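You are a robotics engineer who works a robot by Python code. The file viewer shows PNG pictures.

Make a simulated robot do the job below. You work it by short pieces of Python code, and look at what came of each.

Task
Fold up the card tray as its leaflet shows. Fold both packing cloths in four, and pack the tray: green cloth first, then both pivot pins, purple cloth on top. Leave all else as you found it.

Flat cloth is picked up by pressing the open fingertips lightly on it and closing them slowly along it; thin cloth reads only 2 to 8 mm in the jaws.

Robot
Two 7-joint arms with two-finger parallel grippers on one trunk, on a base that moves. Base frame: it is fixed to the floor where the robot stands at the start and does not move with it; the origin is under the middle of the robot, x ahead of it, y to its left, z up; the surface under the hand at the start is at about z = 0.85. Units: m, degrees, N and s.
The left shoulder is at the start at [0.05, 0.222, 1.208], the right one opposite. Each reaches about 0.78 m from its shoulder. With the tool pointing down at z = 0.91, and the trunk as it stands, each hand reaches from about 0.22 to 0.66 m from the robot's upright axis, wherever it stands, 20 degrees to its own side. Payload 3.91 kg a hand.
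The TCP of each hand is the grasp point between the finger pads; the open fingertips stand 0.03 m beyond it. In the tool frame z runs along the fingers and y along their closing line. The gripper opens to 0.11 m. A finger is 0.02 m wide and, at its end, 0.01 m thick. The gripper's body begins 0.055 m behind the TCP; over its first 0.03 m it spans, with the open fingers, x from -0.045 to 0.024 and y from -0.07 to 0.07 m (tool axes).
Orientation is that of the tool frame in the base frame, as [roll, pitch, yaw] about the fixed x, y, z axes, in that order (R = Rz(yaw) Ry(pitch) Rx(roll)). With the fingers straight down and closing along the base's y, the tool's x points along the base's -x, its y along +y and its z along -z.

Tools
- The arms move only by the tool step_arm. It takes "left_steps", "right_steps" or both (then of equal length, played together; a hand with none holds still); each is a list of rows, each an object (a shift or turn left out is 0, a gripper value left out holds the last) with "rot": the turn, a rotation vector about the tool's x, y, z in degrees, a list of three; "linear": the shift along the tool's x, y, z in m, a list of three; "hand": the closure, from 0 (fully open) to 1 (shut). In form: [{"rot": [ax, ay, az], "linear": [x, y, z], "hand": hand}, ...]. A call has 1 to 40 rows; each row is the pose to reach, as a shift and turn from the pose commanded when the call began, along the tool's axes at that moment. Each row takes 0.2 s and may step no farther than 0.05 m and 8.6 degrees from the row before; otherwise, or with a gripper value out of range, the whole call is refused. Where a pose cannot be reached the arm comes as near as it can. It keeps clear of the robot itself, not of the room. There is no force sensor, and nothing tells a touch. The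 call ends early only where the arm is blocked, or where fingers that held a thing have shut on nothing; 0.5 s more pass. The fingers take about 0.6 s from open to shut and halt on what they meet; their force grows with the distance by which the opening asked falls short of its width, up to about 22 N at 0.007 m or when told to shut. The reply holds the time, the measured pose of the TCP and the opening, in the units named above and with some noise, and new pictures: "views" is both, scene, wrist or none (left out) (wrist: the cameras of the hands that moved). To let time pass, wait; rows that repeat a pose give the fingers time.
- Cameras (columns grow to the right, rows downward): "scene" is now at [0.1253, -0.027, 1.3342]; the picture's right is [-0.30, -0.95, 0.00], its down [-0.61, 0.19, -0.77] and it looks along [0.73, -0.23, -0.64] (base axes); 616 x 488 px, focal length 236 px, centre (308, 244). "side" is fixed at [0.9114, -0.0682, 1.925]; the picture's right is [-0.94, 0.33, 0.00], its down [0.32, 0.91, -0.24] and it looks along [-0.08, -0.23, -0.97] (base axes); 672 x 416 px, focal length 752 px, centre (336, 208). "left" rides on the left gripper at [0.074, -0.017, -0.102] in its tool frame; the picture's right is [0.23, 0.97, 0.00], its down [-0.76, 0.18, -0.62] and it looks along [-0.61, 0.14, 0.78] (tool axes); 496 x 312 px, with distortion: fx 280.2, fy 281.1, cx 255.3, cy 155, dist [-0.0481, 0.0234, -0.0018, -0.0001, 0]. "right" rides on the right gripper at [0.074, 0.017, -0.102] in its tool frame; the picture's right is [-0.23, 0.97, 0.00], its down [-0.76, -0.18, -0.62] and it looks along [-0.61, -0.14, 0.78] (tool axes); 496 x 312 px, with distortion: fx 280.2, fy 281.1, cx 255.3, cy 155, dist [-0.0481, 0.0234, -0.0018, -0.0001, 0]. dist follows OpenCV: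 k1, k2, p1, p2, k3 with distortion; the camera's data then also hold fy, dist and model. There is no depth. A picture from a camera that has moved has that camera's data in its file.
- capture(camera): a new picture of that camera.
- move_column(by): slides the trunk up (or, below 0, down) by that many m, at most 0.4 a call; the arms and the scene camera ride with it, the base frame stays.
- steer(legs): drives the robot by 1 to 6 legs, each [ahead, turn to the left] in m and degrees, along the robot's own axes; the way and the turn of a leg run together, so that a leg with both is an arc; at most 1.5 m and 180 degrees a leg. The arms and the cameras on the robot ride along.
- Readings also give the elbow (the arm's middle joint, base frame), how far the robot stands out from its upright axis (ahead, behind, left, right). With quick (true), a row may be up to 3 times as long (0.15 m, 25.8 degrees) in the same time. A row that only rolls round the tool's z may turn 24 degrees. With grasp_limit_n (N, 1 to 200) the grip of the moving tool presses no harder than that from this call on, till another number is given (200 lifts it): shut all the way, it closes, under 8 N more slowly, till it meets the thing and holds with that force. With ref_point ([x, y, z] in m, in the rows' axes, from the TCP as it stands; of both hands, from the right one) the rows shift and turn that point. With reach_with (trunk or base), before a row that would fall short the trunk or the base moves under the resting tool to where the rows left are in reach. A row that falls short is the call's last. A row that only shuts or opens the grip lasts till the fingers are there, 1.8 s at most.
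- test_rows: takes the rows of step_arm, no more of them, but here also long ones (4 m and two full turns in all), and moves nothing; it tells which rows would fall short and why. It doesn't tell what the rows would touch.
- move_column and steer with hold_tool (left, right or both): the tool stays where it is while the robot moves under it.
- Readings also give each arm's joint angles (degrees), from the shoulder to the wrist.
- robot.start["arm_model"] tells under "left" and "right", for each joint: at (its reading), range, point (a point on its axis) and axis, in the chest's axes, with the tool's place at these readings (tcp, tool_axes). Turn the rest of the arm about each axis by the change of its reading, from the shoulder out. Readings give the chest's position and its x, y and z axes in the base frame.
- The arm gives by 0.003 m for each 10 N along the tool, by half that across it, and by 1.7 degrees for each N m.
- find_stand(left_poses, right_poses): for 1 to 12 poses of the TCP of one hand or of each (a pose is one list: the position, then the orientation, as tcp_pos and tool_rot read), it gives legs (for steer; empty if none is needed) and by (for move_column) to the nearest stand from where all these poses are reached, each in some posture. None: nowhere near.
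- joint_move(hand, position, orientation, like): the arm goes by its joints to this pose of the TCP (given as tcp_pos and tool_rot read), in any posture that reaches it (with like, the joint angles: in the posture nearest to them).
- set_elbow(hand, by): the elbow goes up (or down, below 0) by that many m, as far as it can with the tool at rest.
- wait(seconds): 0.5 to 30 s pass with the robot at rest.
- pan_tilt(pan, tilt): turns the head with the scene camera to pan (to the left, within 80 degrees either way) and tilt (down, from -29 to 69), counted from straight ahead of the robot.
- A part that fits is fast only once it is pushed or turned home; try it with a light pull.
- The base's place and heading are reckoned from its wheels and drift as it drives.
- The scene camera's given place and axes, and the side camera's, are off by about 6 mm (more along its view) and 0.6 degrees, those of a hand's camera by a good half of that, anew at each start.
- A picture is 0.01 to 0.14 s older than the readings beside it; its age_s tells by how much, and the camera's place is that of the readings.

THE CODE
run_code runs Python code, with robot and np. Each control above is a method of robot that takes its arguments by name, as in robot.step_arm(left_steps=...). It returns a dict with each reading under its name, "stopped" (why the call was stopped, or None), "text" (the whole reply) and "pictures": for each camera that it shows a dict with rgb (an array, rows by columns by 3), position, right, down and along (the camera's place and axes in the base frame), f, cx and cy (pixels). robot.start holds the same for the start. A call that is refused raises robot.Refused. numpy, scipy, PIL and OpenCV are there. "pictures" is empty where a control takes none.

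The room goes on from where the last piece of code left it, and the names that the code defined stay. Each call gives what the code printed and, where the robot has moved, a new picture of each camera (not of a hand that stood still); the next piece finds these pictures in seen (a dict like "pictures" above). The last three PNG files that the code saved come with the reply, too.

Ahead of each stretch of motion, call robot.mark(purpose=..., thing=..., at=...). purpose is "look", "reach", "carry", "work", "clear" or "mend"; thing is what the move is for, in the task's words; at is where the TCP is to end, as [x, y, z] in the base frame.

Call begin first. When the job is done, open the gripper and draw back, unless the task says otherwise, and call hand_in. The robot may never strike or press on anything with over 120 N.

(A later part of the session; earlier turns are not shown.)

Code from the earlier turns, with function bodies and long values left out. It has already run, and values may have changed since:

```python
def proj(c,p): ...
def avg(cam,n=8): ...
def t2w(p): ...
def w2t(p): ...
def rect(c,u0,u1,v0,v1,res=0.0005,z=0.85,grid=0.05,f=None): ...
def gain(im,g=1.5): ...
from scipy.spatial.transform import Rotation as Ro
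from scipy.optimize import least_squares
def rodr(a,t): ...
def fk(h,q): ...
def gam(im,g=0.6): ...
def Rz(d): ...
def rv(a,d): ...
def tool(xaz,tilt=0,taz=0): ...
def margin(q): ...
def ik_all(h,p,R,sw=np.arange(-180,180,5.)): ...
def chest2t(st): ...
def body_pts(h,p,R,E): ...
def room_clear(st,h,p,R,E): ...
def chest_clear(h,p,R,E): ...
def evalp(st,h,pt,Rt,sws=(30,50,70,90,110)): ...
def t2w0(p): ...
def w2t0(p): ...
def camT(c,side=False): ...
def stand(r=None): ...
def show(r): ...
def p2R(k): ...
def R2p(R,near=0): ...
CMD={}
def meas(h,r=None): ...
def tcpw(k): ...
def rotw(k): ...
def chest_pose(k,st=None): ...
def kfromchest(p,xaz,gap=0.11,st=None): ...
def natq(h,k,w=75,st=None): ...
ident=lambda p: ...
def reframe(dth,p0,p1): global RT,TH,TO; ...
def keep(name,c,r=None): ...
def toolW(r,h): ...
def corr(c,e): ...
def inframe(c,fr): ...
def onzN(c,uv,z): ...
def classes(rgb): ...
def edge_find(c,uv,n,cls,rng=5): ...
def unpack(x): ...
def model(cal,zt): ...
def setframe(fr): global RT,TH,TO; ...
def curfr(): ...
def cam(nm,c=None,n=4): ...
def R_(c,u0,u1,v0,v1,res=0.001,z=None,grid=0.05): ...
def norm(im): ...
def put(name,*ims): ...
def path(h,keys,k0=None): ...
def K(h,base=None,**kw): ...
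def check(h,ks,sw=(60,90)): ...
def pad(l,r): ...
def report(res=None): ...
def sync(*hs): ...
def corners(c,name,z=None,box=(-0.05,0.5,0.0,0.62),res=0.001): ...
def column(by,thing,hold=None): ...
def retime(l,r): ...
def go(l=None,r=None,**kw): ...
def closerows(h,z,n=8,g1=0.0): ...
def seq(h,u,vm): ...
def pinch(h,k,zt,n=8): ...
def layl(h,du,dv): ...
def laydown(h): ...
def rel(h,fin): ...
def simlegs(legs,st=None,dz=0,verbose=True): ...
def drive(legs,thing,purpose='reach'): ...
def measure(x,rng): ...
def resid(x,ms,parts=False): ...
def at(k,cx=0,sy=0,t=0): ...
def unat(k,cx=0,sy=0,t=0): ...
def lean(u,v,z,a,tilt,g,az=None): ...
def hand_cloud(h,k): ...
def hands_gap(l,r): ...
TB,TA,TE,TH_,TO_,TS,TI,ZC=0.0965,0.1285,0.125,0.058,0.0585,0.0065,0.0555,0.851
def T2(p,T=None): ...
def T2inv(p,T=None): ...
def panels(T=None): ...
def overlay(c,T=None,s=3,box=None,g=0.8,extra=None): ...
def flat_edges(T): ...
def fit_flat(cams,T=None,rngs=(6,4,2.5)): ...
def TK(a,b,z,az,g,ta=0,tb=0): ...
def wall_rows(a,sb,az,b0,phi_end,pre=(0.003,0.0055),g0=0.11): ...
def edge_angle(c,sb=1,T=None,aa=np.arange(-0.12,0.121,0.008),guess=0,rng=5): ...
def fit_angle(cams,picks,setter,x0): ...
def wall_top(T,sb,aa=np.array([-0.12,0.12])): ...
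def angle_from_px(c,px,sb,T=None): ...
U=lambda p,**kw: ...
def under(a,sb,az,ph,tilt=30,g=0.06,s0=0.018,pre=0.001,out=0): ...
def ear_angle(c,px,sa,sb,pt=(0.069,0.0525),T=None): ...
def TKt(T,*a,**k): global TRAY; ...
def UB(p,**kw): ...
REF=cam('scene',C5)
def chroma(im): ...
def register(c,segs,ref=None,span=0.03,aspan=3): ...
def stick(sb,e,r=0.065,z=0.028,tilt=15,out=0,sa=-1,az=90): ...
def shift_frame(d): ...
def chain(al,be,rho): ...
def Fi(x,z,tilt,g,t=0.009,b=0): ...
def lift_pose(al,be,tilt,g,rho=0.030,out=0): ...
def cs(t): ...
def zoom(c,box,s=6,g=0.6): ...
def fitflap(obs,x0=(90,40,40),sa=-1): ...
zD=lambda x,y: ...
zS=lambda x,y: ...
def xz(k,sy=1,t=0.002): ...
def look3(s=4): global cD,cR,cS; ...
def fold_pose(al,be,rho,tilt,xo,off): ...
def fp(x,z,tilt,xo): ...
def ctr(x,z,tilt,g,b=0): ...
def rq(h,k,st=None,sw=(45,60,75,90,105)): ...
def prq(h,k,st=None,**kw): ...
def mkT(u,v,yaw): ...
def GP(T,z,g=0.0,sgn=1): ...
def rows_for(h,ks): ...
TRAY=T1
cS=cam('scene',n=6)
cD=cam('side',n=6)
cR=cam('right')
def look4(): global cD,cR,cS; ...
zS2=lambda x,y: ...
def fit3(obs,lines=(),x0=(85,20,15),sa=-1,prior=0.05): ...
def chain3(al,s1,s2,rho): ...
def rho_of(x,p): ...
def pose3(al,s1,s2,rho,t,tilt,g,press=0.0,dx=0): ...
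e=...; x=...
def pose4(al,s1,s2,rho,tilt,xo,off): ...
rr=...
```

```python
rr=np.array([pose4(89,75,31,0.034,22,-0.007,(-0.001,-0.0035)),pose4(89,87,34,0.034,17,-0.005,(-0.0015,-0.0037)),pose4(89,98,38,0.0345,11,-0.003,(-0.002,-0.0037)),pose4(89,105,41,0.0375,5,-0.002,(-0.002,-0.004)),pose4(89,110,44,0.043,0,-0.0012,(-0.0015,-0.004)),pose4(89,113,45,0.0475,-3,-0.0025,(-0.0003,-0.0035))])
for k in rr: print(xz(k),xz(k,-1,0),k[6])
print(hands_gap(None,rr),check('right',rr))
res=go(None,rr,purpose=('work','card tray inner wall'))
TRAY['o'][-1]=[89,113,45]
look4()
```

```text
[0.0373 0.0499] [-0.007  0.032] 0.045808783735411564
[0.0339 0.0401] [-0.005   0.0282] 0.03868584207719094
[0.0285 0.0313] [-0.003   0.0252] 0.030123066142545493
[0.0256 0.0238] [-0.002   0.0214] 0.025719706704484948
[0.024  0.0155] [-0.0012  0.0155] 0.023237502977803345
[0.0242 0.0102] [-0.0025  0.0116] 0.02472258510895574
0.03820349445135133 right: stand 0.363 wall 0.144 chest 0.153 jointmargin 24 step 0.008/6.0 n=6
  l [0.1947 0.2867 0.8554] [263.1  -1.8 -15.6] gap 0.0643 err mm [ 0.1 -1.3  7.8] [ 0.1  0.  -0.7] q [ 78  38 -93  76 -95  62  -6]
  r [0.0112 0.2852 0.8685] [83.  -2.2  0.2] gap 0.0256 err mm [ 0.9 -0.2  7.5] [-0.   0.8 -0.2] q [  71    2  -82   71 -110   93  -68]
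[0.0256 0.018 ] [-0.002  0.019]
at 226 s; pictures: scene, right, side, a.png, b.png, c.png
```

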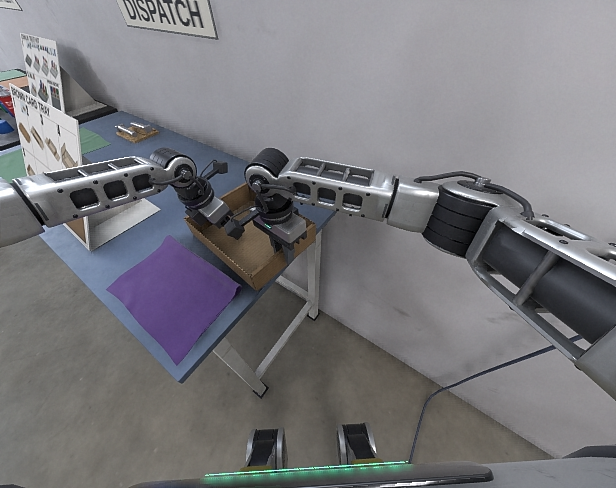

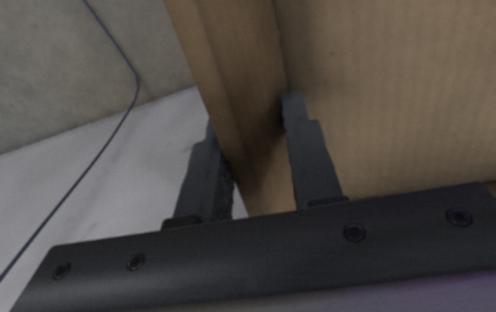

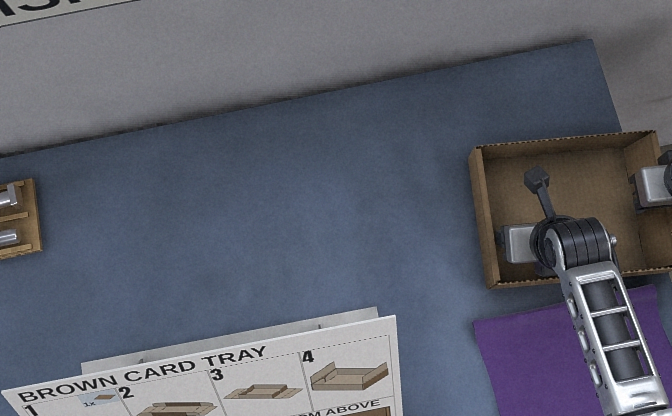

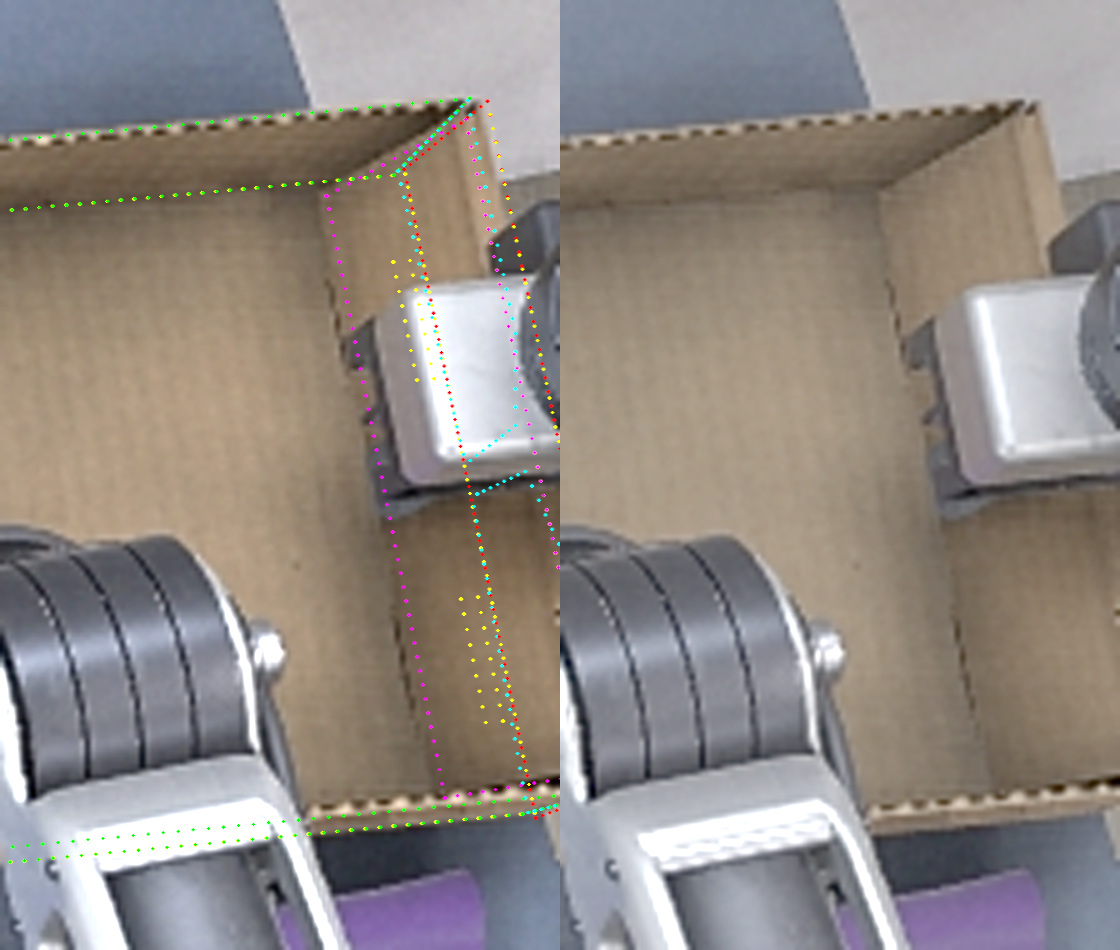

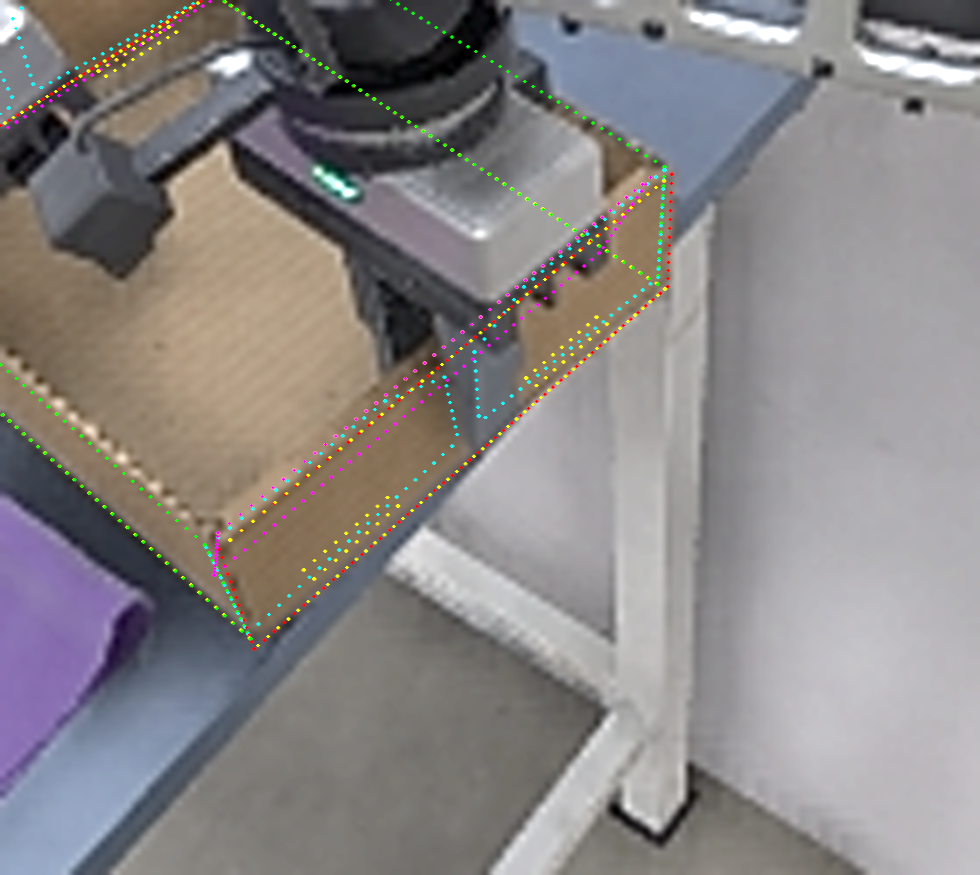

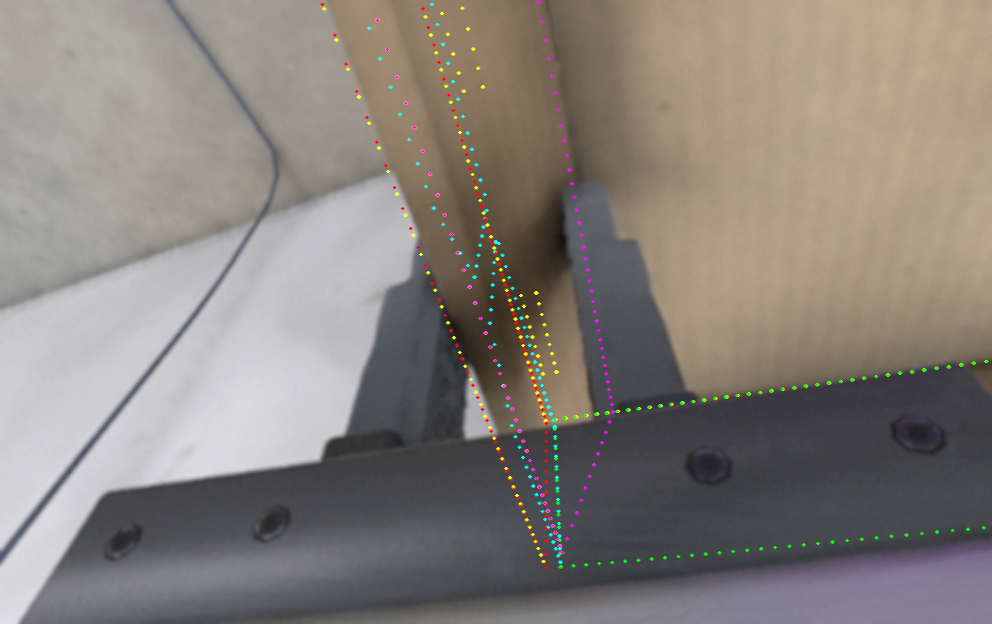

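```python
rr=np.array([ctr(0.0122,0.0095,-3,0.028),ctr(0.0122,0.0095,-3,0.028),ctr(0.0097,0.0125,-3,0.020),ctr(0.0057,0.0135,-2,0.011),ctr(0.0032,0.014,-1.5,0.0),ctr(0.0032,0.014,-1.5,0.0)])
res=go(None,rr,purpose=('work','card tray inner wall'))
TRAY['o'][-1]=[90,90,90]
look4()
```

```text
l [0.1941 0.2864 0.8555] [263.   -1.9 -15.5] gap 0.0643 err mm [-0.5 -1.6  7.9] [-0.  -0.1 -0.6] q [ 78  38 -93  76 -95  62  -6]
  r [0.0039 0.2864 0.8632] [82.9 -0.9  0.2] gap 0.009 err mm [ 0.3  0.1 -0.8] [-0.1  0.6  0. ] q [  70    4  -82   75 -111   92  -66]
[0.01   0.0131] [-0.001   0.0133]
at 227 s; pictures: scene, right, side, a.png, b.png, c.png
```

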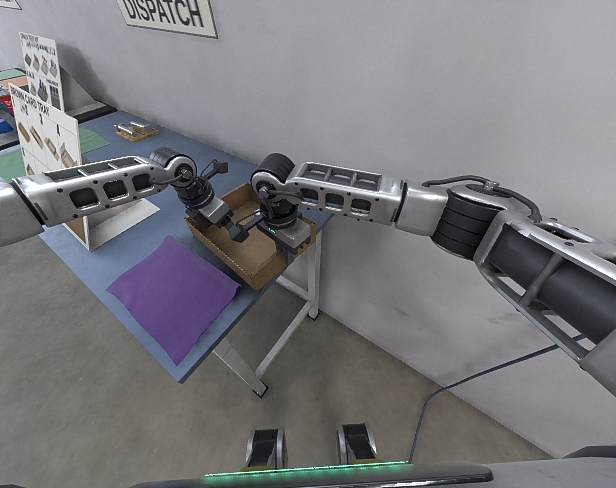

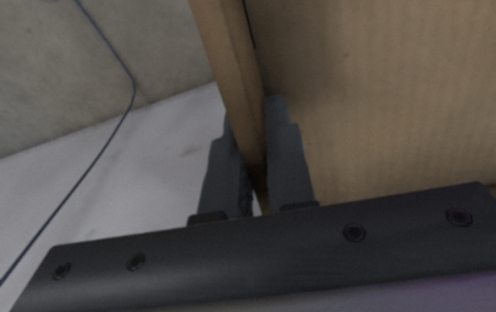

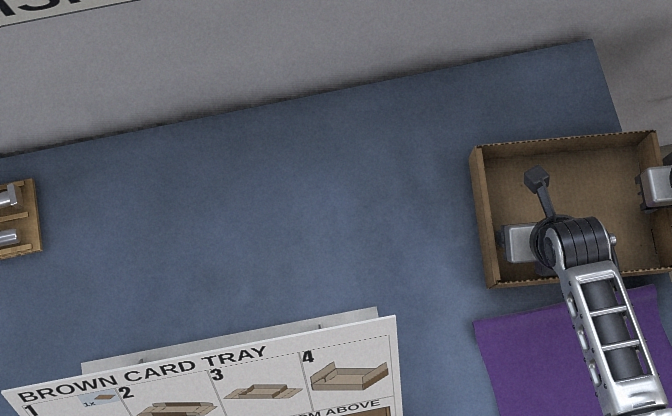

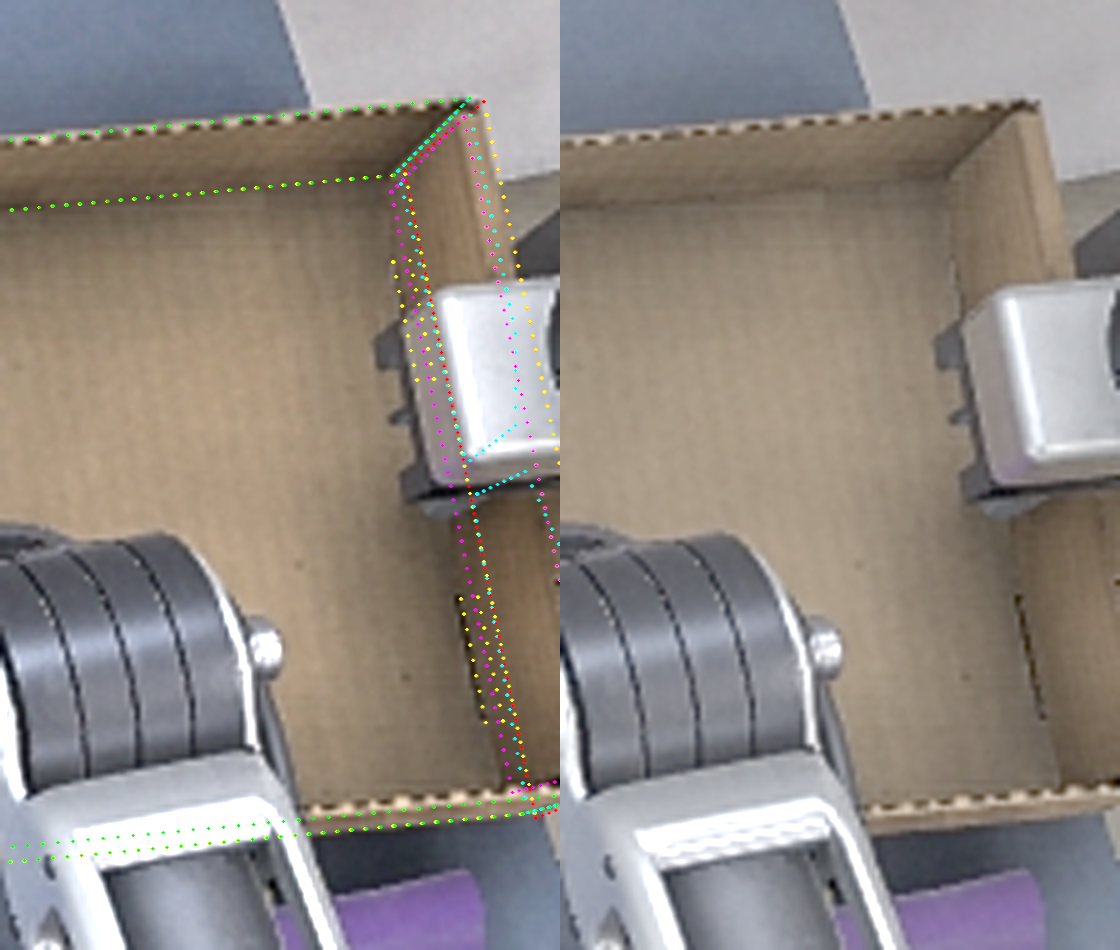

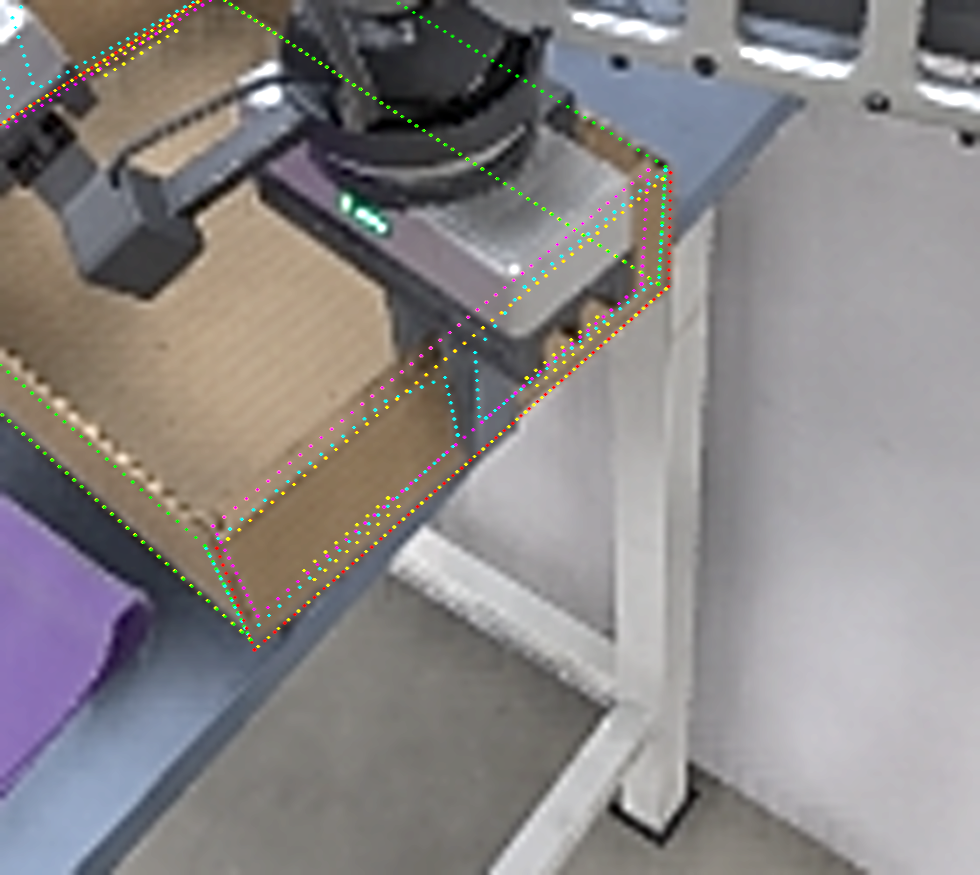

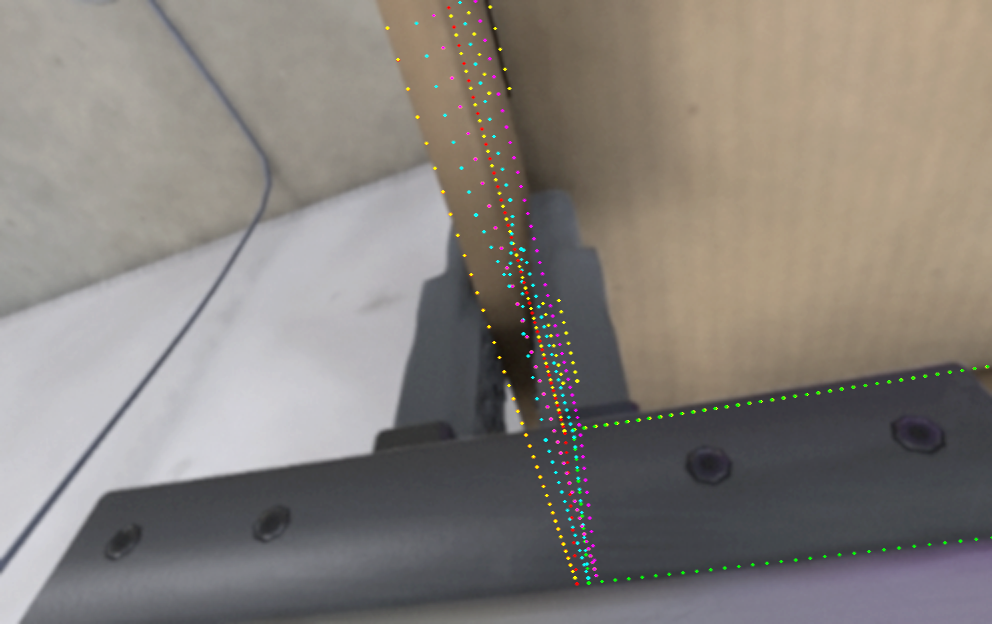

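```python
rr=np.array([ctr(0.0032,0.006,-1.5,0.0),ctr(0.0032,-0.001,-1.5,0.0),ctr(0.0032,-0.001,-1.5,0.0)])
res=go(None,rr,purpose=('work','card tray tabs'),grasp_limit_n=12)
print(xz(meas('right'),1,0))
rr=np.array([ctr(0.0035,0.008,-1,0.0),ctr(0.0045,0.012,-1,0.020),ctr(0.005,0.035,0,0.028),ctr(0.007,0.063,0,0.028),ctr(0.018,0.069,0,0.028)])
res=go(None,rr,purpose=('clear','card tray end wall'),grasp_limit_n=200)
look4()
```

```text
l [0.1941 0.2864 0.8554] [262.9  -1.9 -15.7] gap 0.0643 err mm [-0.5 -1.6  7.8] [-0.1 -0.  -0.8] q [ 78  38 -93  76 -95  61  -6]
  r [0.0041 0.2864 0.8588] [82.9 -0.8  0.2] gap 0.0093 err mm [0.4 0.2 9.8] [-0.1  0.7  0. ] q [  69    4  -82   74 -111   91  -67]
[0.0083 0.0087]
  l [0.1941 0.2864 0.8554] [262.9  -1.8 -15.5] gap 0.0643 err mm [-0.4 -1.6  7.8] [-0.1 -0.  -0.6] q [ 78  38 -93  76 -95  62  -6]
  r [0.0174 0.2849 0.9196] [82.9 -0.2 -0.1] gap 0.0285 err mm [-0.9  0.4  0.6] [-0.1 -0.2 -0.1] q [  76    2  -79   74 -107   96  -66]
[0.0333 0.0695] [0.0028 0.0696]
at 229 s; pictures: scene, right, side, a.png, b.png, c.png
```

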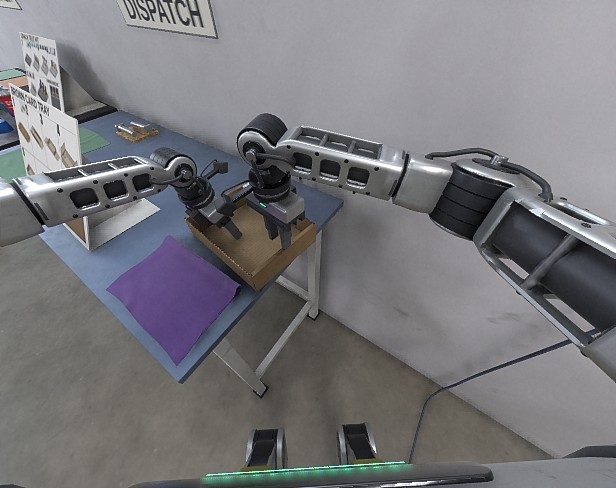

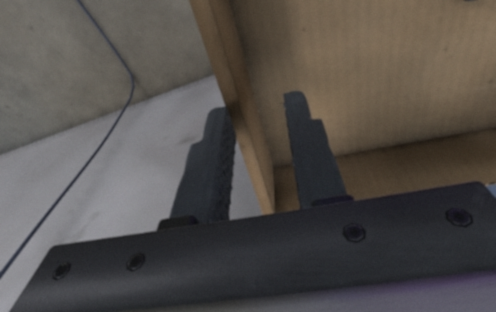

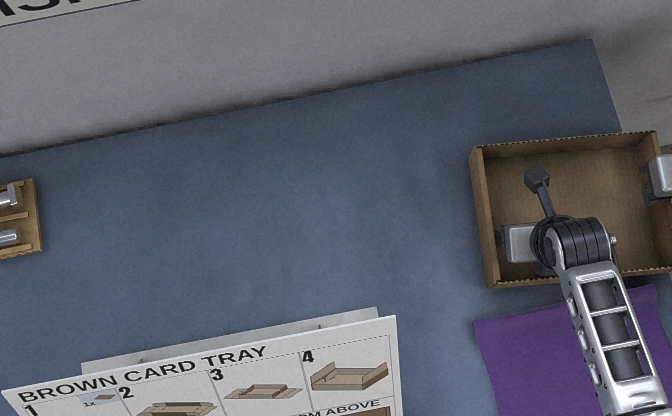

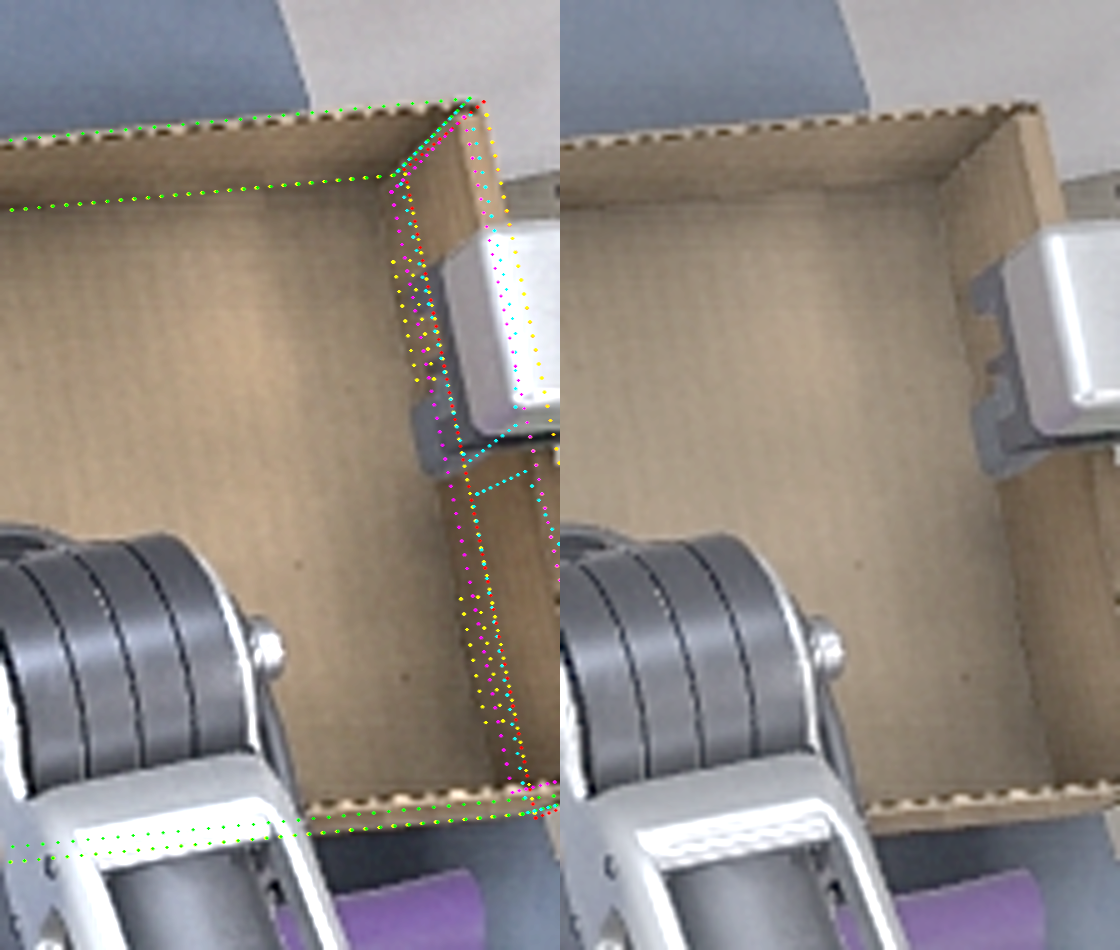

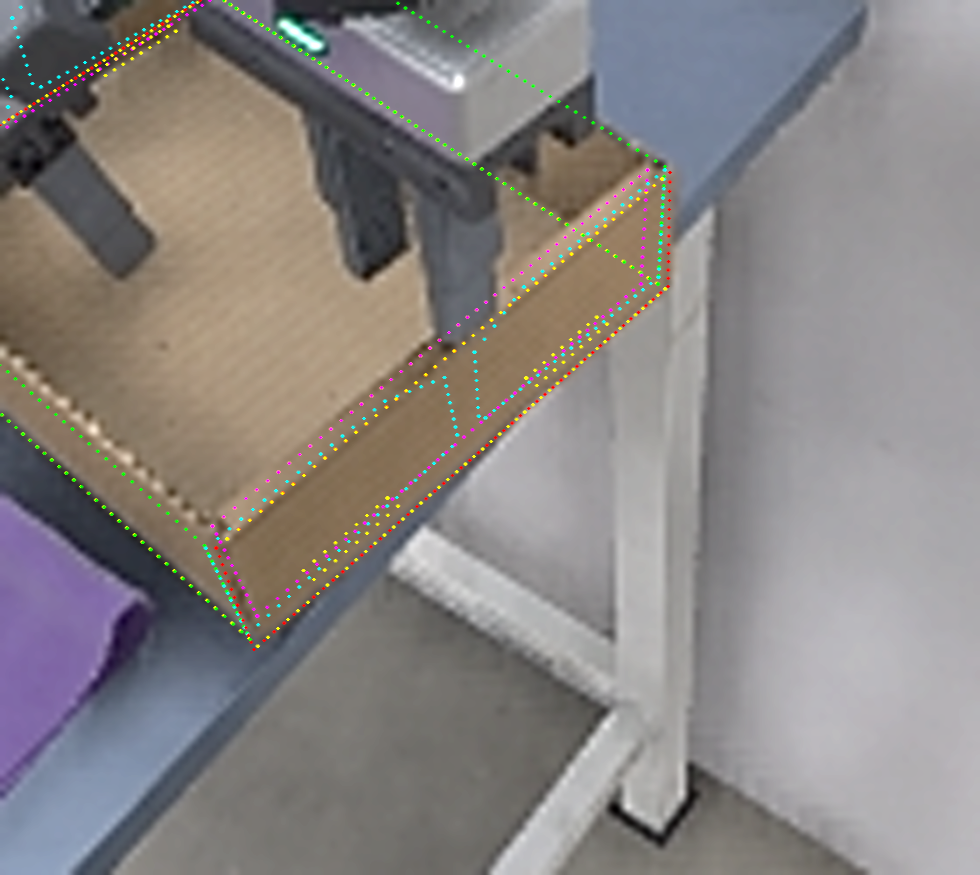

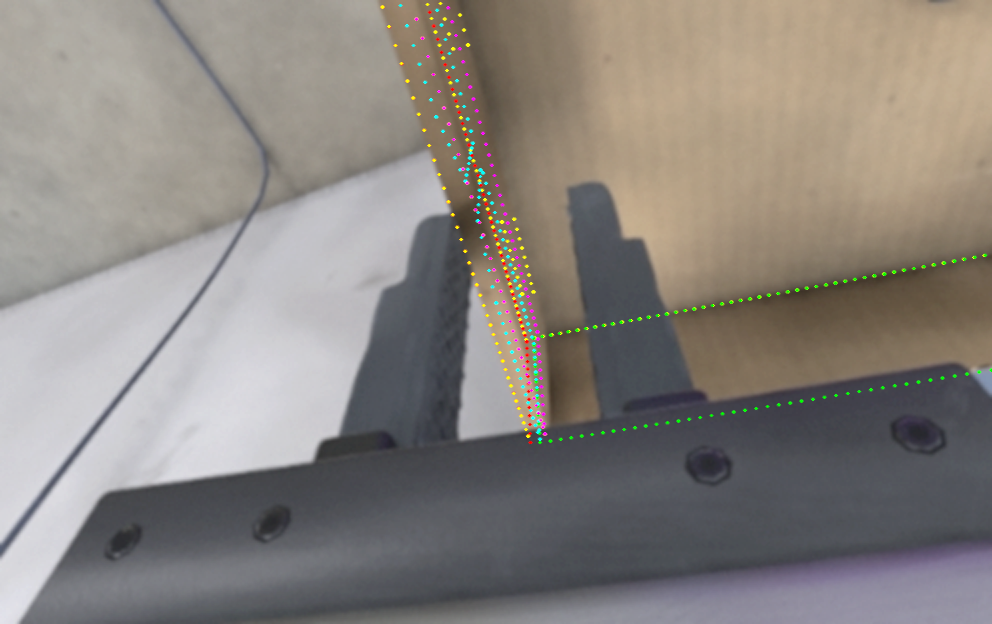

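```python
rr=path('right',[(1,ctr(0.0255,0.065,0,0.028)),(2,ctr(0.0255,0.053,0,0.028))])
res=go(None,rr,purpose=('work','card tray tabs'))
print(xz(meas('right'),-1,0))
cD=cam('side',n=6);cS=cam('scene',n=8)
put('a.png',zoom(cD,(460,110,672,300),4))
pics=[k for k,v in globals().items() if isinstance(v,dict) and 'rgb' in v];print([(k,globals()[k]['rgb'].shape,np.round(globals()[k]['position'],2)) for k in pics])
put('b.png',R_(REF,0.7,1.7,-0.05,0.65,0.001,0.85,0.1))
put('c.png',zoom(REF,(0,0,616,488),2,1.0))
```

```text
l [0.1941 0.2864 0.8554] [262.9  -1.8 -15.6] gap 0.0643 err mm [-0.4 -1.7  7.8] [-0.1 -0.  -0.7] q [ 78  38 -93  76 -95  61  -6]
  r [0.0256 0.2842 0.9098] [82.9 -0.2  0. ] gap 0.0285 err mm [-0.1  0.7  6.8] [-0.1 -0.2  0. ] q [  75    1  -80   71 -107   95  -68]
[0.011  0.0598]
[('S', (416, 672, 3), array([ 0.91, -0.07,  1.92])), ('C', (488, 616, 3), array([ 0.13, -0.03,  1.33])), ('S0', (416, 672, 3), array([ 0.91, -0.07,  1.93])), ('C0', (488, 616, 3), array([ 0.13, -0.03,  1.33])), ('C1', (488, 616, 3), array([0.1 , 0.02, 1.3 ])), ('L0', (312, 496, 3), array([0.32, 0.08, 1.15])), ('R0', (312, 496, 3), array([ 0.36, -0.33,  1.12])), ('c', (488, 616, 3), array([-0.22,  0.52,  1.31])), ('C2', (488, 616, 3), array([0.54, 0.31, 1.33])), ('L2', (312, 496, 3), array([0.6 , 0.11, 1.15])), ('C3', (488, 616, 3), array([0.53, 0.24, 1.32])), ('L3', (312, 496, 3), array([0.6 , 0.04, 1.15])), ('S3', (416, 672, 3), array([ 0.91, -0.07,  1.92])), ('Sx', (416, 672, 3), array([ 0.91, -0.07,  1.93])), ('L4', (312, 496, 3), array([ 0.57, -0.26,  0.99])), ('R4', (312, 496, 3), array([ 0.49, -0.24,  0.99])), ('C5', (488, 616, 3), array([0.26, 0.1 , 1.3 ])), ('cS', (488, 616, 3), array([-0.23,  0.52,  1.31])), ('cC', (488, 616, 3), array([-0.22,  0.55,  1.31])), ('cL', (312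, 496, 3), array([0.13, 0.35, 1.  ])), ('cR', (312, 496, 3), array([0.04, 0.36, 1.05])), ('REF', (488, 616, 3), array([-0.13,  0.51,  1.3 ])), ('C6', (488, 616, 3), array([0.17, 0.16, 1.3 ])), ('cr', (312, 496, 3), array([-0.19,  0.39,  0.99])), ('cd', (416, 672, 3), array([0.5 , 0.45, 1.92])), ('cD', (416, 672, 3), array([0.5 , 0.45, 1.92])), ('REFa', (488, 616, 3), array([-0.23,  0.54,  1.31])), ('c1', (416, 672, 3), array([0.5 , 0.45, 1.92])), ('c2', (312, 496, 3), array([0.04, 0.29, 1.  ]))]
at 231 s; pictures: scene, right, side, a.png, b.png, c.png
```

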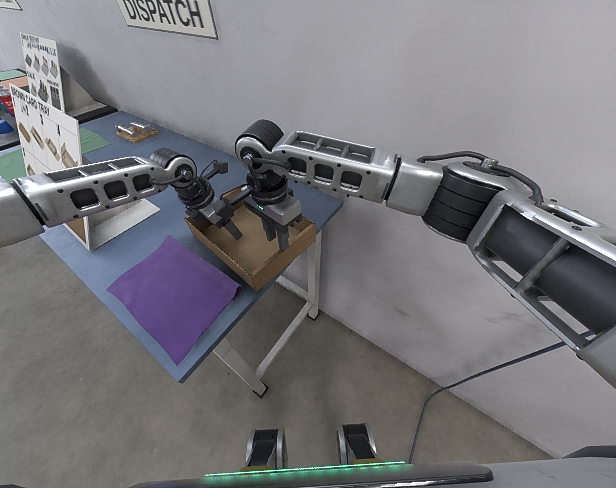

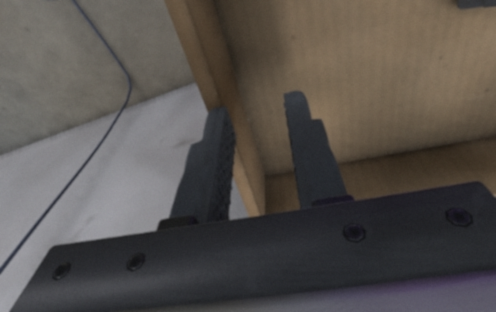

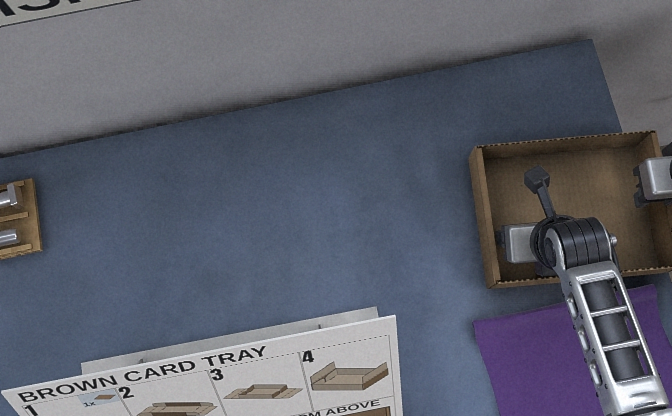

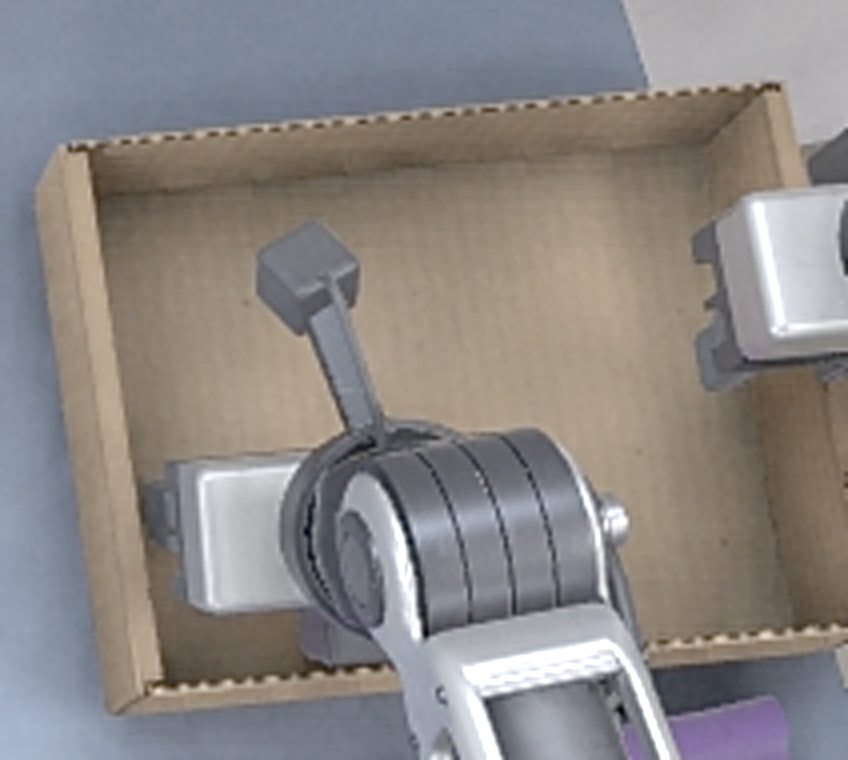

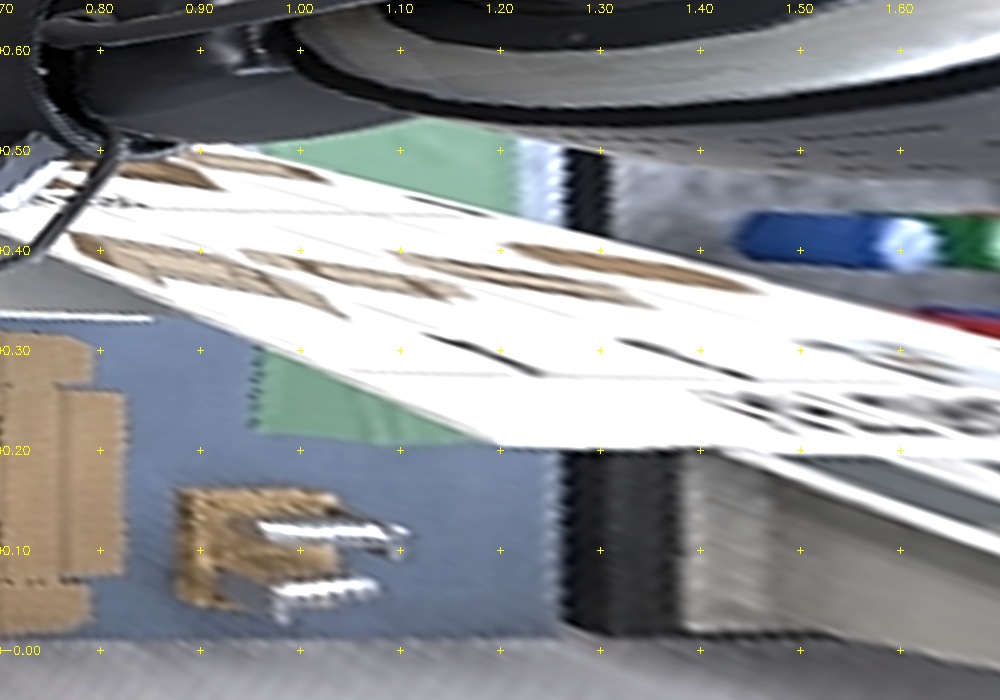

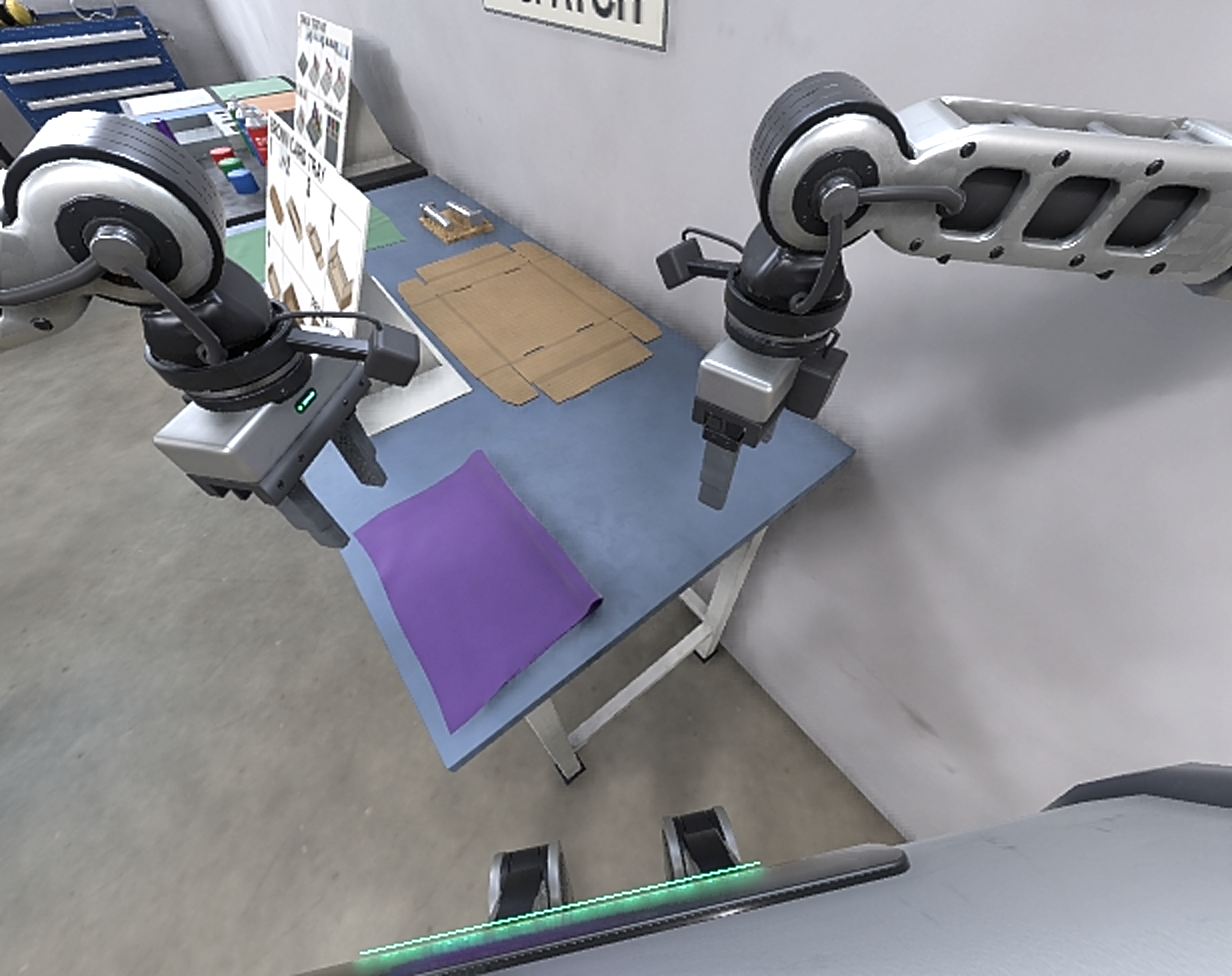

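```python
def pair(c,psi,sp,tilt,splay,cams,g):
    """two poses on a ridge: c centre, psi direction from the right hand to the left, tilt of the fingers toward psi-90, splay apart"""
    o=[];e=Rz(psi)[:,0];n=Rz(psi-90)[:,0]
    for s,cm in zip((1,-1),cams):
        az=psi+(0 if s*cm>0 else 180)
        R=Ro.from_rotvec(np.radians(-tilt)*e).as_matrix()@Ro.from_rotvec(np.radians(-s*splay)*n).as_matrix()@tool(az,0,0)
        k=np.r_[np.array(c)+s*sp/2*e,az,0,0,g]
        f_=least_squares(lambda x:Ro.from_matrix(R.T@p2R(np.r_[0,0,0,x,0])).as_rotvec(),[az,0.1,0.1]);k[3:6]=f_.x;o.append(k)
    return o
stA=(0.165,0.82,-90,1.188)
l_,r_=pair([0.165,0.3,0.9],0,0.145,25,16,(-1,-1),0.03);print(l_,r_,p2R(l_)[:,2])
for sp,sl in[(0.13,16),(0.13,20),(0.145,12),(0.145,16),(0.15,14)]:
    print(sp,sl,round(hands_gap(*pair([0.165,0.3,0.9],0,sp,0,sl,(-1,-1),0.03)),3))
print('outward',round(hands_gap(*pair([0.165,0.3,0.9],0,0.13,0,0,(1,1),0.03)),3))
for x,z,t in[(0.62,1.0,20),(0.48,0.87,25),(0.52,0.86,45),(0.45,0.86,45),(0.47,0.85,0),(0.38,0.86,45)]:
    print(x,z,t)
    for cams,sl in(((1,1),0),((-1,-1),16)):
        l_,r_=pair([0.165,0.82-x,z],0,0.14,t,sl,cams,0.03);prq('left',l_,stA,sw=(30,45,60,75,90))
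```

```text
[  0.2375   0.3      0.9    176.4308 -16.5079 -24.3301   0.03  ] [  0.0925   0.3      0.9      3.5692  16.5079 -24.3301   0.03  ] [-0.2756 -0.4062 -0.8712]
0.13 16 0.003
0.13 20 0.018
0.145 12 0.0
0.145 16 0.012
0.15 14 0.007
outward 0.039
0.62 1.0 20
   l [ 0.235  0.2    1.    -0.   ] m31 sw90 q[  92   14  -89   64 -104   79  141] stand0.063 wall0.182 chest0.204
   l [  0.235   0.2     1.    177.161] m46 sw90 q[ 91  23 -90  69 -92  66 -47] stand0.042 wall0.180 chest0.220
0.48 0.87 25
   l [ 0.235  0.34   0.87  -0.   ] m15 sw60 q[  52   25  -68  105 -146   92  157] stand0.036 wall0.333 chest0.168
   l [  0.235   0.34    0.87  176.431] m35 sw90 q[  75   39  -96  109 -128   57  -13] stand0.031 wall0.330 chest0.199
0.52 0.86 45
   l [ 0.235  0.3    0.86  -0.   ] m-1 sw75 q[  59   28  -87  105 -165   78  174] stand0.035 wall0.333 chest0.167
   l [  0.235   0.3     0.86  173.337] m2 sw90 q[  69   38  -99  108 -161   52    0] stand0.025 wall0.329 chest0.185
0.45 0.86 45
   l [ 0.235  0.37   0.86  -0.   ] m1 sw90 q[  72   28 -108  118 -163   84 -165] stand0.058 wall0.403 chest0.129
   l [  0.235   0.37    0.86  173.337] m-5 sw90 q[  68   41 -105  122 -170   61    9] stand0.061 wall0.399 chest0.132
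0.47 0.85 0
   l [ 0.235  0.35   0.85  -0.   ] m21 sw75 q[  67   21  -80   84 -111   89  151] stand0.015 wall0.292 chest0.201
   l [  0.235   0.35    0.85  180.   ] m49 sw90 q[ 76  31 -94  88 -93  65 -34] stand-0.003 wall0.292 chest0.229
0.38 0.86 45
   l [ 0.235  0.44   0.86  -0.   ] m0 sw30 q[ 14  23 -60 129 164  94 151] stand0.110 wall0.473 chest0.025
   l [  0.235   0.44    0.86  173.337] m-13 sw30 q[  2  29 -44 133 178  72 -41] stand0.124 wall0.469 chest0.036
at 231 s; pictures: none, as the robot has not moved
```

```python
def inline(c,sp,tilt,leanv,far,g,splay=0):
    """ridge along v at c; fingers tilt toward +u by tilt; both lean (fingers toward -v) by leanv; returns left,right"""
    o={}
    for s,h in((-1,far),(1,'left' if far=='right' else 'right')):
        az=270 if s<0 else 90
        R=Ro.from_rotvec([0,-np.radians(tilt),0]).as_matrix()@Ro.from_rotvec([-np.radians(leanv+s*splay),0,0]).as_matrix()@tool(az)
        o[h]=np.r_[c[0],c[1]+s*sp/2,c[2],R2p(R,az),g]
    return o['left'],o['right']
print(inline([0.17,0.48,0.85],0.13,20,10,'left',0.04))
for st in[(0.13,0.82,-90,1.21),(0.08,0.82,-85,1.21)]:
  for far in('left','right'):
    print(st,far)
    for nm,c,t,lv in[('pinch',[0.17,0.481,0.85],0,0),('hang',[0.2,0.481,0.99],0,0),('lay-u',[0.09,0.481,0.86],25,0),('lay+u',[0.22,0.481,0.86],-25,0),('trayhang',[0.15,0.278,1.05],0,15),('tray-u',[0.09,0.278,0.87],25,15),('tray+u',[0.21,0.278,0.87],-25,15)]:
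        l_,r_=inline(c,0.132,t,lv,far,0.035);o=[]
        for h,k in(('left',l_),('right',r_)):
            b=rq(h,k,st,sw=(45,60,75,90,105,120));o.append('none' if b is None else 'm%3d sw%3d %s s%.2f c%.2f'%(b[0],b[1],np.round(b[2]).astype(int),b[3][0],b[4]))
        print('  %-8s'%nm,' | '.join(o))
```

```text
(array([  0.17  ,   0.415 ,   0.85  , 268.2324,  19.7932, -10.2043,   0.04  ]), array([  0.17  ,   0.545 ,   0.85  ,  88.2324,  19.7932, -10.2043,   0.04  ]))
(0.13, 0.82, -90, 1.21) left
  pinch    m 37 sw 90 [  76   21  -99   96 -105   77   78] s0.06 c0.20 | m 28 sw 90 [  77    6 -107  109 -109   78  -73] s0.19 c0.05
  hang     m 37 sw105 [ 103   27 -105  106  -81   78   76] s0.13 c0.20 | m 24 sw 90 [ 90   1 -90 110 -90  90 -71] s0.20 c0.05
  lay-u    m  9 sw 90 [  75  -13 -102   61 -104  100   77] s0.15 c0.15 | m 13 sw 45 [  20   35  -51  130 -130   87 -113] s0.32 c0.05
  lay+u    m 38 sw 75 [  53   44  -72  105 -103   67   54] s0.03 c0.21 | m  3 sw 75 [  65  -20  -98   76 -109  110  -81] s0.10 c0.05
  trayhang m 26 sw 90 [ 95   4 -88  53 -99  85  49] s0.12 c0.19 | m 33 sw105 [ 106   10  -99   89  -89   81 -101] s0.20 c0.19
  tray-u   none | m 44 sw 75 [  59   35  -78  100 -119   59 -113] s0.32 c0.20
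  tray+u   m 47 sw 90 [ 75  24 -92  61 -86  49  36] s-0.00 c0.21 | m  0 sw 75 [  68  -23  -91   44 -133   99 -115] s0.08 c0.13
(0.13, 0.82, -90, 1.21) right
  pinch    m 22 sw 75 [  62   25  -94  122 -120   90  -82] s0.06 c0.05 | m 28 sw 90 [  77    6 -100   84 -102   77   80] s0.18 c0.18
  hang     m 10 sw 75 [ 75  29 -76 133 -96 104 -78] s0.08 c0.05 | m 25 sw 90 [ 90   2 -90  85 -90  90  83] s0.15 c0.18
  lay-u    m 10 sw 90 [  76  -12 -107   89  -98  100  -75] s0.14 c0.05 | m 40 sw 75 [  58   37  -78  103 -105   65   62] s0.31 c0.20
  lay+u    m 11 sw 45 [   9   39  -36  133 -127   89 -123] s0.10 c0.05 | m -2 sw 75 [  68  -25  -92   43 -118  105   70] s0.07 c0.12
  trayhang m 34 sw105 [ 107   17 -100   95  -89   80 -102] s0.16 c0.20 | m 18 sw 90 [ 95  -4 -88  43 -99  85  48] s0.24 c0.17
  tray-u   m 10 sw 75 [  68  -13  -90   58 -133  102 -112] s0.14 c0.14 | m 41 sw 90 [ 75  19 -93  59 -88  49  40] s0.35 c0.20
  tray+u   m 42 sw 75 [  56   41  -74  102 -116   59 -119] s0.03 c0.21 | none
(0.08, 0.82, -85, 1.21) left
  pinch    m 37 sw 90 [  76   23  -99   96 -105   77   70] s0.08 c0.20 | m 26 sw 75 [  66    3  -96  103 -115   89  -73] s0.19 c0.06
  hang     m 37 sw105 [ 103   29 -106  105  -81   78   68] s0.14 c0.21 | m 19 sw 90 [ 90  -3 -90 104 -90  90 -68] s0.20 c0.06
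  lay-u    m 13 sw 90 [  75  -10 -102   68 -106  100   76] s0.15 c0.16 | m 14 sw 45 [  24   32  -58  129 -135   86 -102] s0.32 c0.05
  lay+u    m 43 sw 75 [ 54  44 -71 101 -99  69  44] s0.04 c0.22 | m -1 sw 60 [  57  -25  -88   65 -122  116  -86] s0.10 c0.08
  trayhang m 26 sw 90 [ 95   3 -88  51 -98  84  43] s0.14 c0.19 | m 30 sw105 [105   8 -99  86 -90  83 -97] s0.20 c0.19
  tray-u   none | m 43 sw 90 [  73   34  -97  101 -118   50  -97] s0.32 c0.21
  tray+u   m 43 sw 90 [ 75  21 -92  53 -80  51  24] s0.02 c0.21 | m -8 sw 75 [  69  -31  -90   27 -132   95 -117] s0.08 c0.11
(0.08, 0.82, -85, 1.21) right
  pinch    m 20 sw 75 [  61   30  -92  124 -120   90  -91] s0.10 c0.06 | m 26 sw 75 [  67    3  -88   79 -112   86   81] s0.18 c0.17
  hang     m  9 sw 75 [ 73  35 -74 134 -95 104 -88] s0.12 c0.06 | m 21 sw 90 [ 90  -1 -90  80 -90  90  86] s0.15 c0.18
  lay-u    m 14 sw 90 [  76   -7 -108   96 -101  101  -77] s0.14 c0.04 | m 39 sw 60 [  45   31  -63  104 -116   75   66] s0.31 c0.17
  lay+u    m 14 sw 45 [   7   39  -29  130 -122   93 -134] s0.10 c0.07 | m-11 sw 75 [  68  -34  -91   24 -118  101   65] s0.07 c0.10
  trayhang m 36 sw105 [ 107   20 -101   96  -89   78 -109] s0.18 c0.20 | m 17 sw 90 [  95   -6  -88   40 -100   86   51] s0.24 c0.17
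  tray-u   m 13 sw 75 [  68   -9  -90   65 -134  102 -114] s0.15 c0.15 | m 43 sw 90 [ 75  20 -93  62 -93  48  49] s0.35 c0.21
  tray+u   m 46 sw 90 [  71   42  -93   98 -103   48 -126] s0.04 c0.23 | none
at 231 s; pictures: none, as the robot has not moved
```

```python
T2_=dict(TRAY,u=0.165,v=0.276,yaw=0.0)
TRAY['u']+=0.0005;TRAY['v']-=0.001
st=stand()
kd=TKt(T2_,0.064,0.025,-0.0024,270,0.064,0,-15)
LTv=kfromchest([0.35,0.17,1.0],250,0.045);RTv=kfromchest([0.40,-0.16,1.0],70,0.045)
print(LTv,RTv,CMD)
ll=np.vstack([[CMD['left']]*2,path('left',[(5,kd)])])
ll=np.vstack([ll,path('left',[(3,K('left',kd,z=0.93,dv=0.004,g=0.05)),(10,LTv)],k0=kd)])
rr=path('right',[(3,ctr(0.02,0.095,0,0.03)),(12,RTv)])
print(hands_gap(ll,rr));go(ll,rr,test=True)
```

```text
[  0.0504   0.4458   1.     197.3925   0.       0.       0.045 ] [-0.1814  0.2057  1.     17.3925  0.      0.      0.045 ] {'left': array([  0.1946,   0.288 ,   0.8476, 263.    ,  -1.828 , -14.8882,   0.064 ]), 'right': array([ 0.0258,  0.2836,  0.903 , 83.    ,  0.    ,  0.    ,  0.028 ])}
0.03241783906861782
left: stand 0.132 wall 0.243 chest 0.161 jointmargin 19 step 0.030/8.0 n=22
right: stand 0.346 wall 0.116 chest 0.162 jointmargin 22 step 0.026/7.8 n=22
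every row is in reach
at 231 s; pictures: scene, side
```

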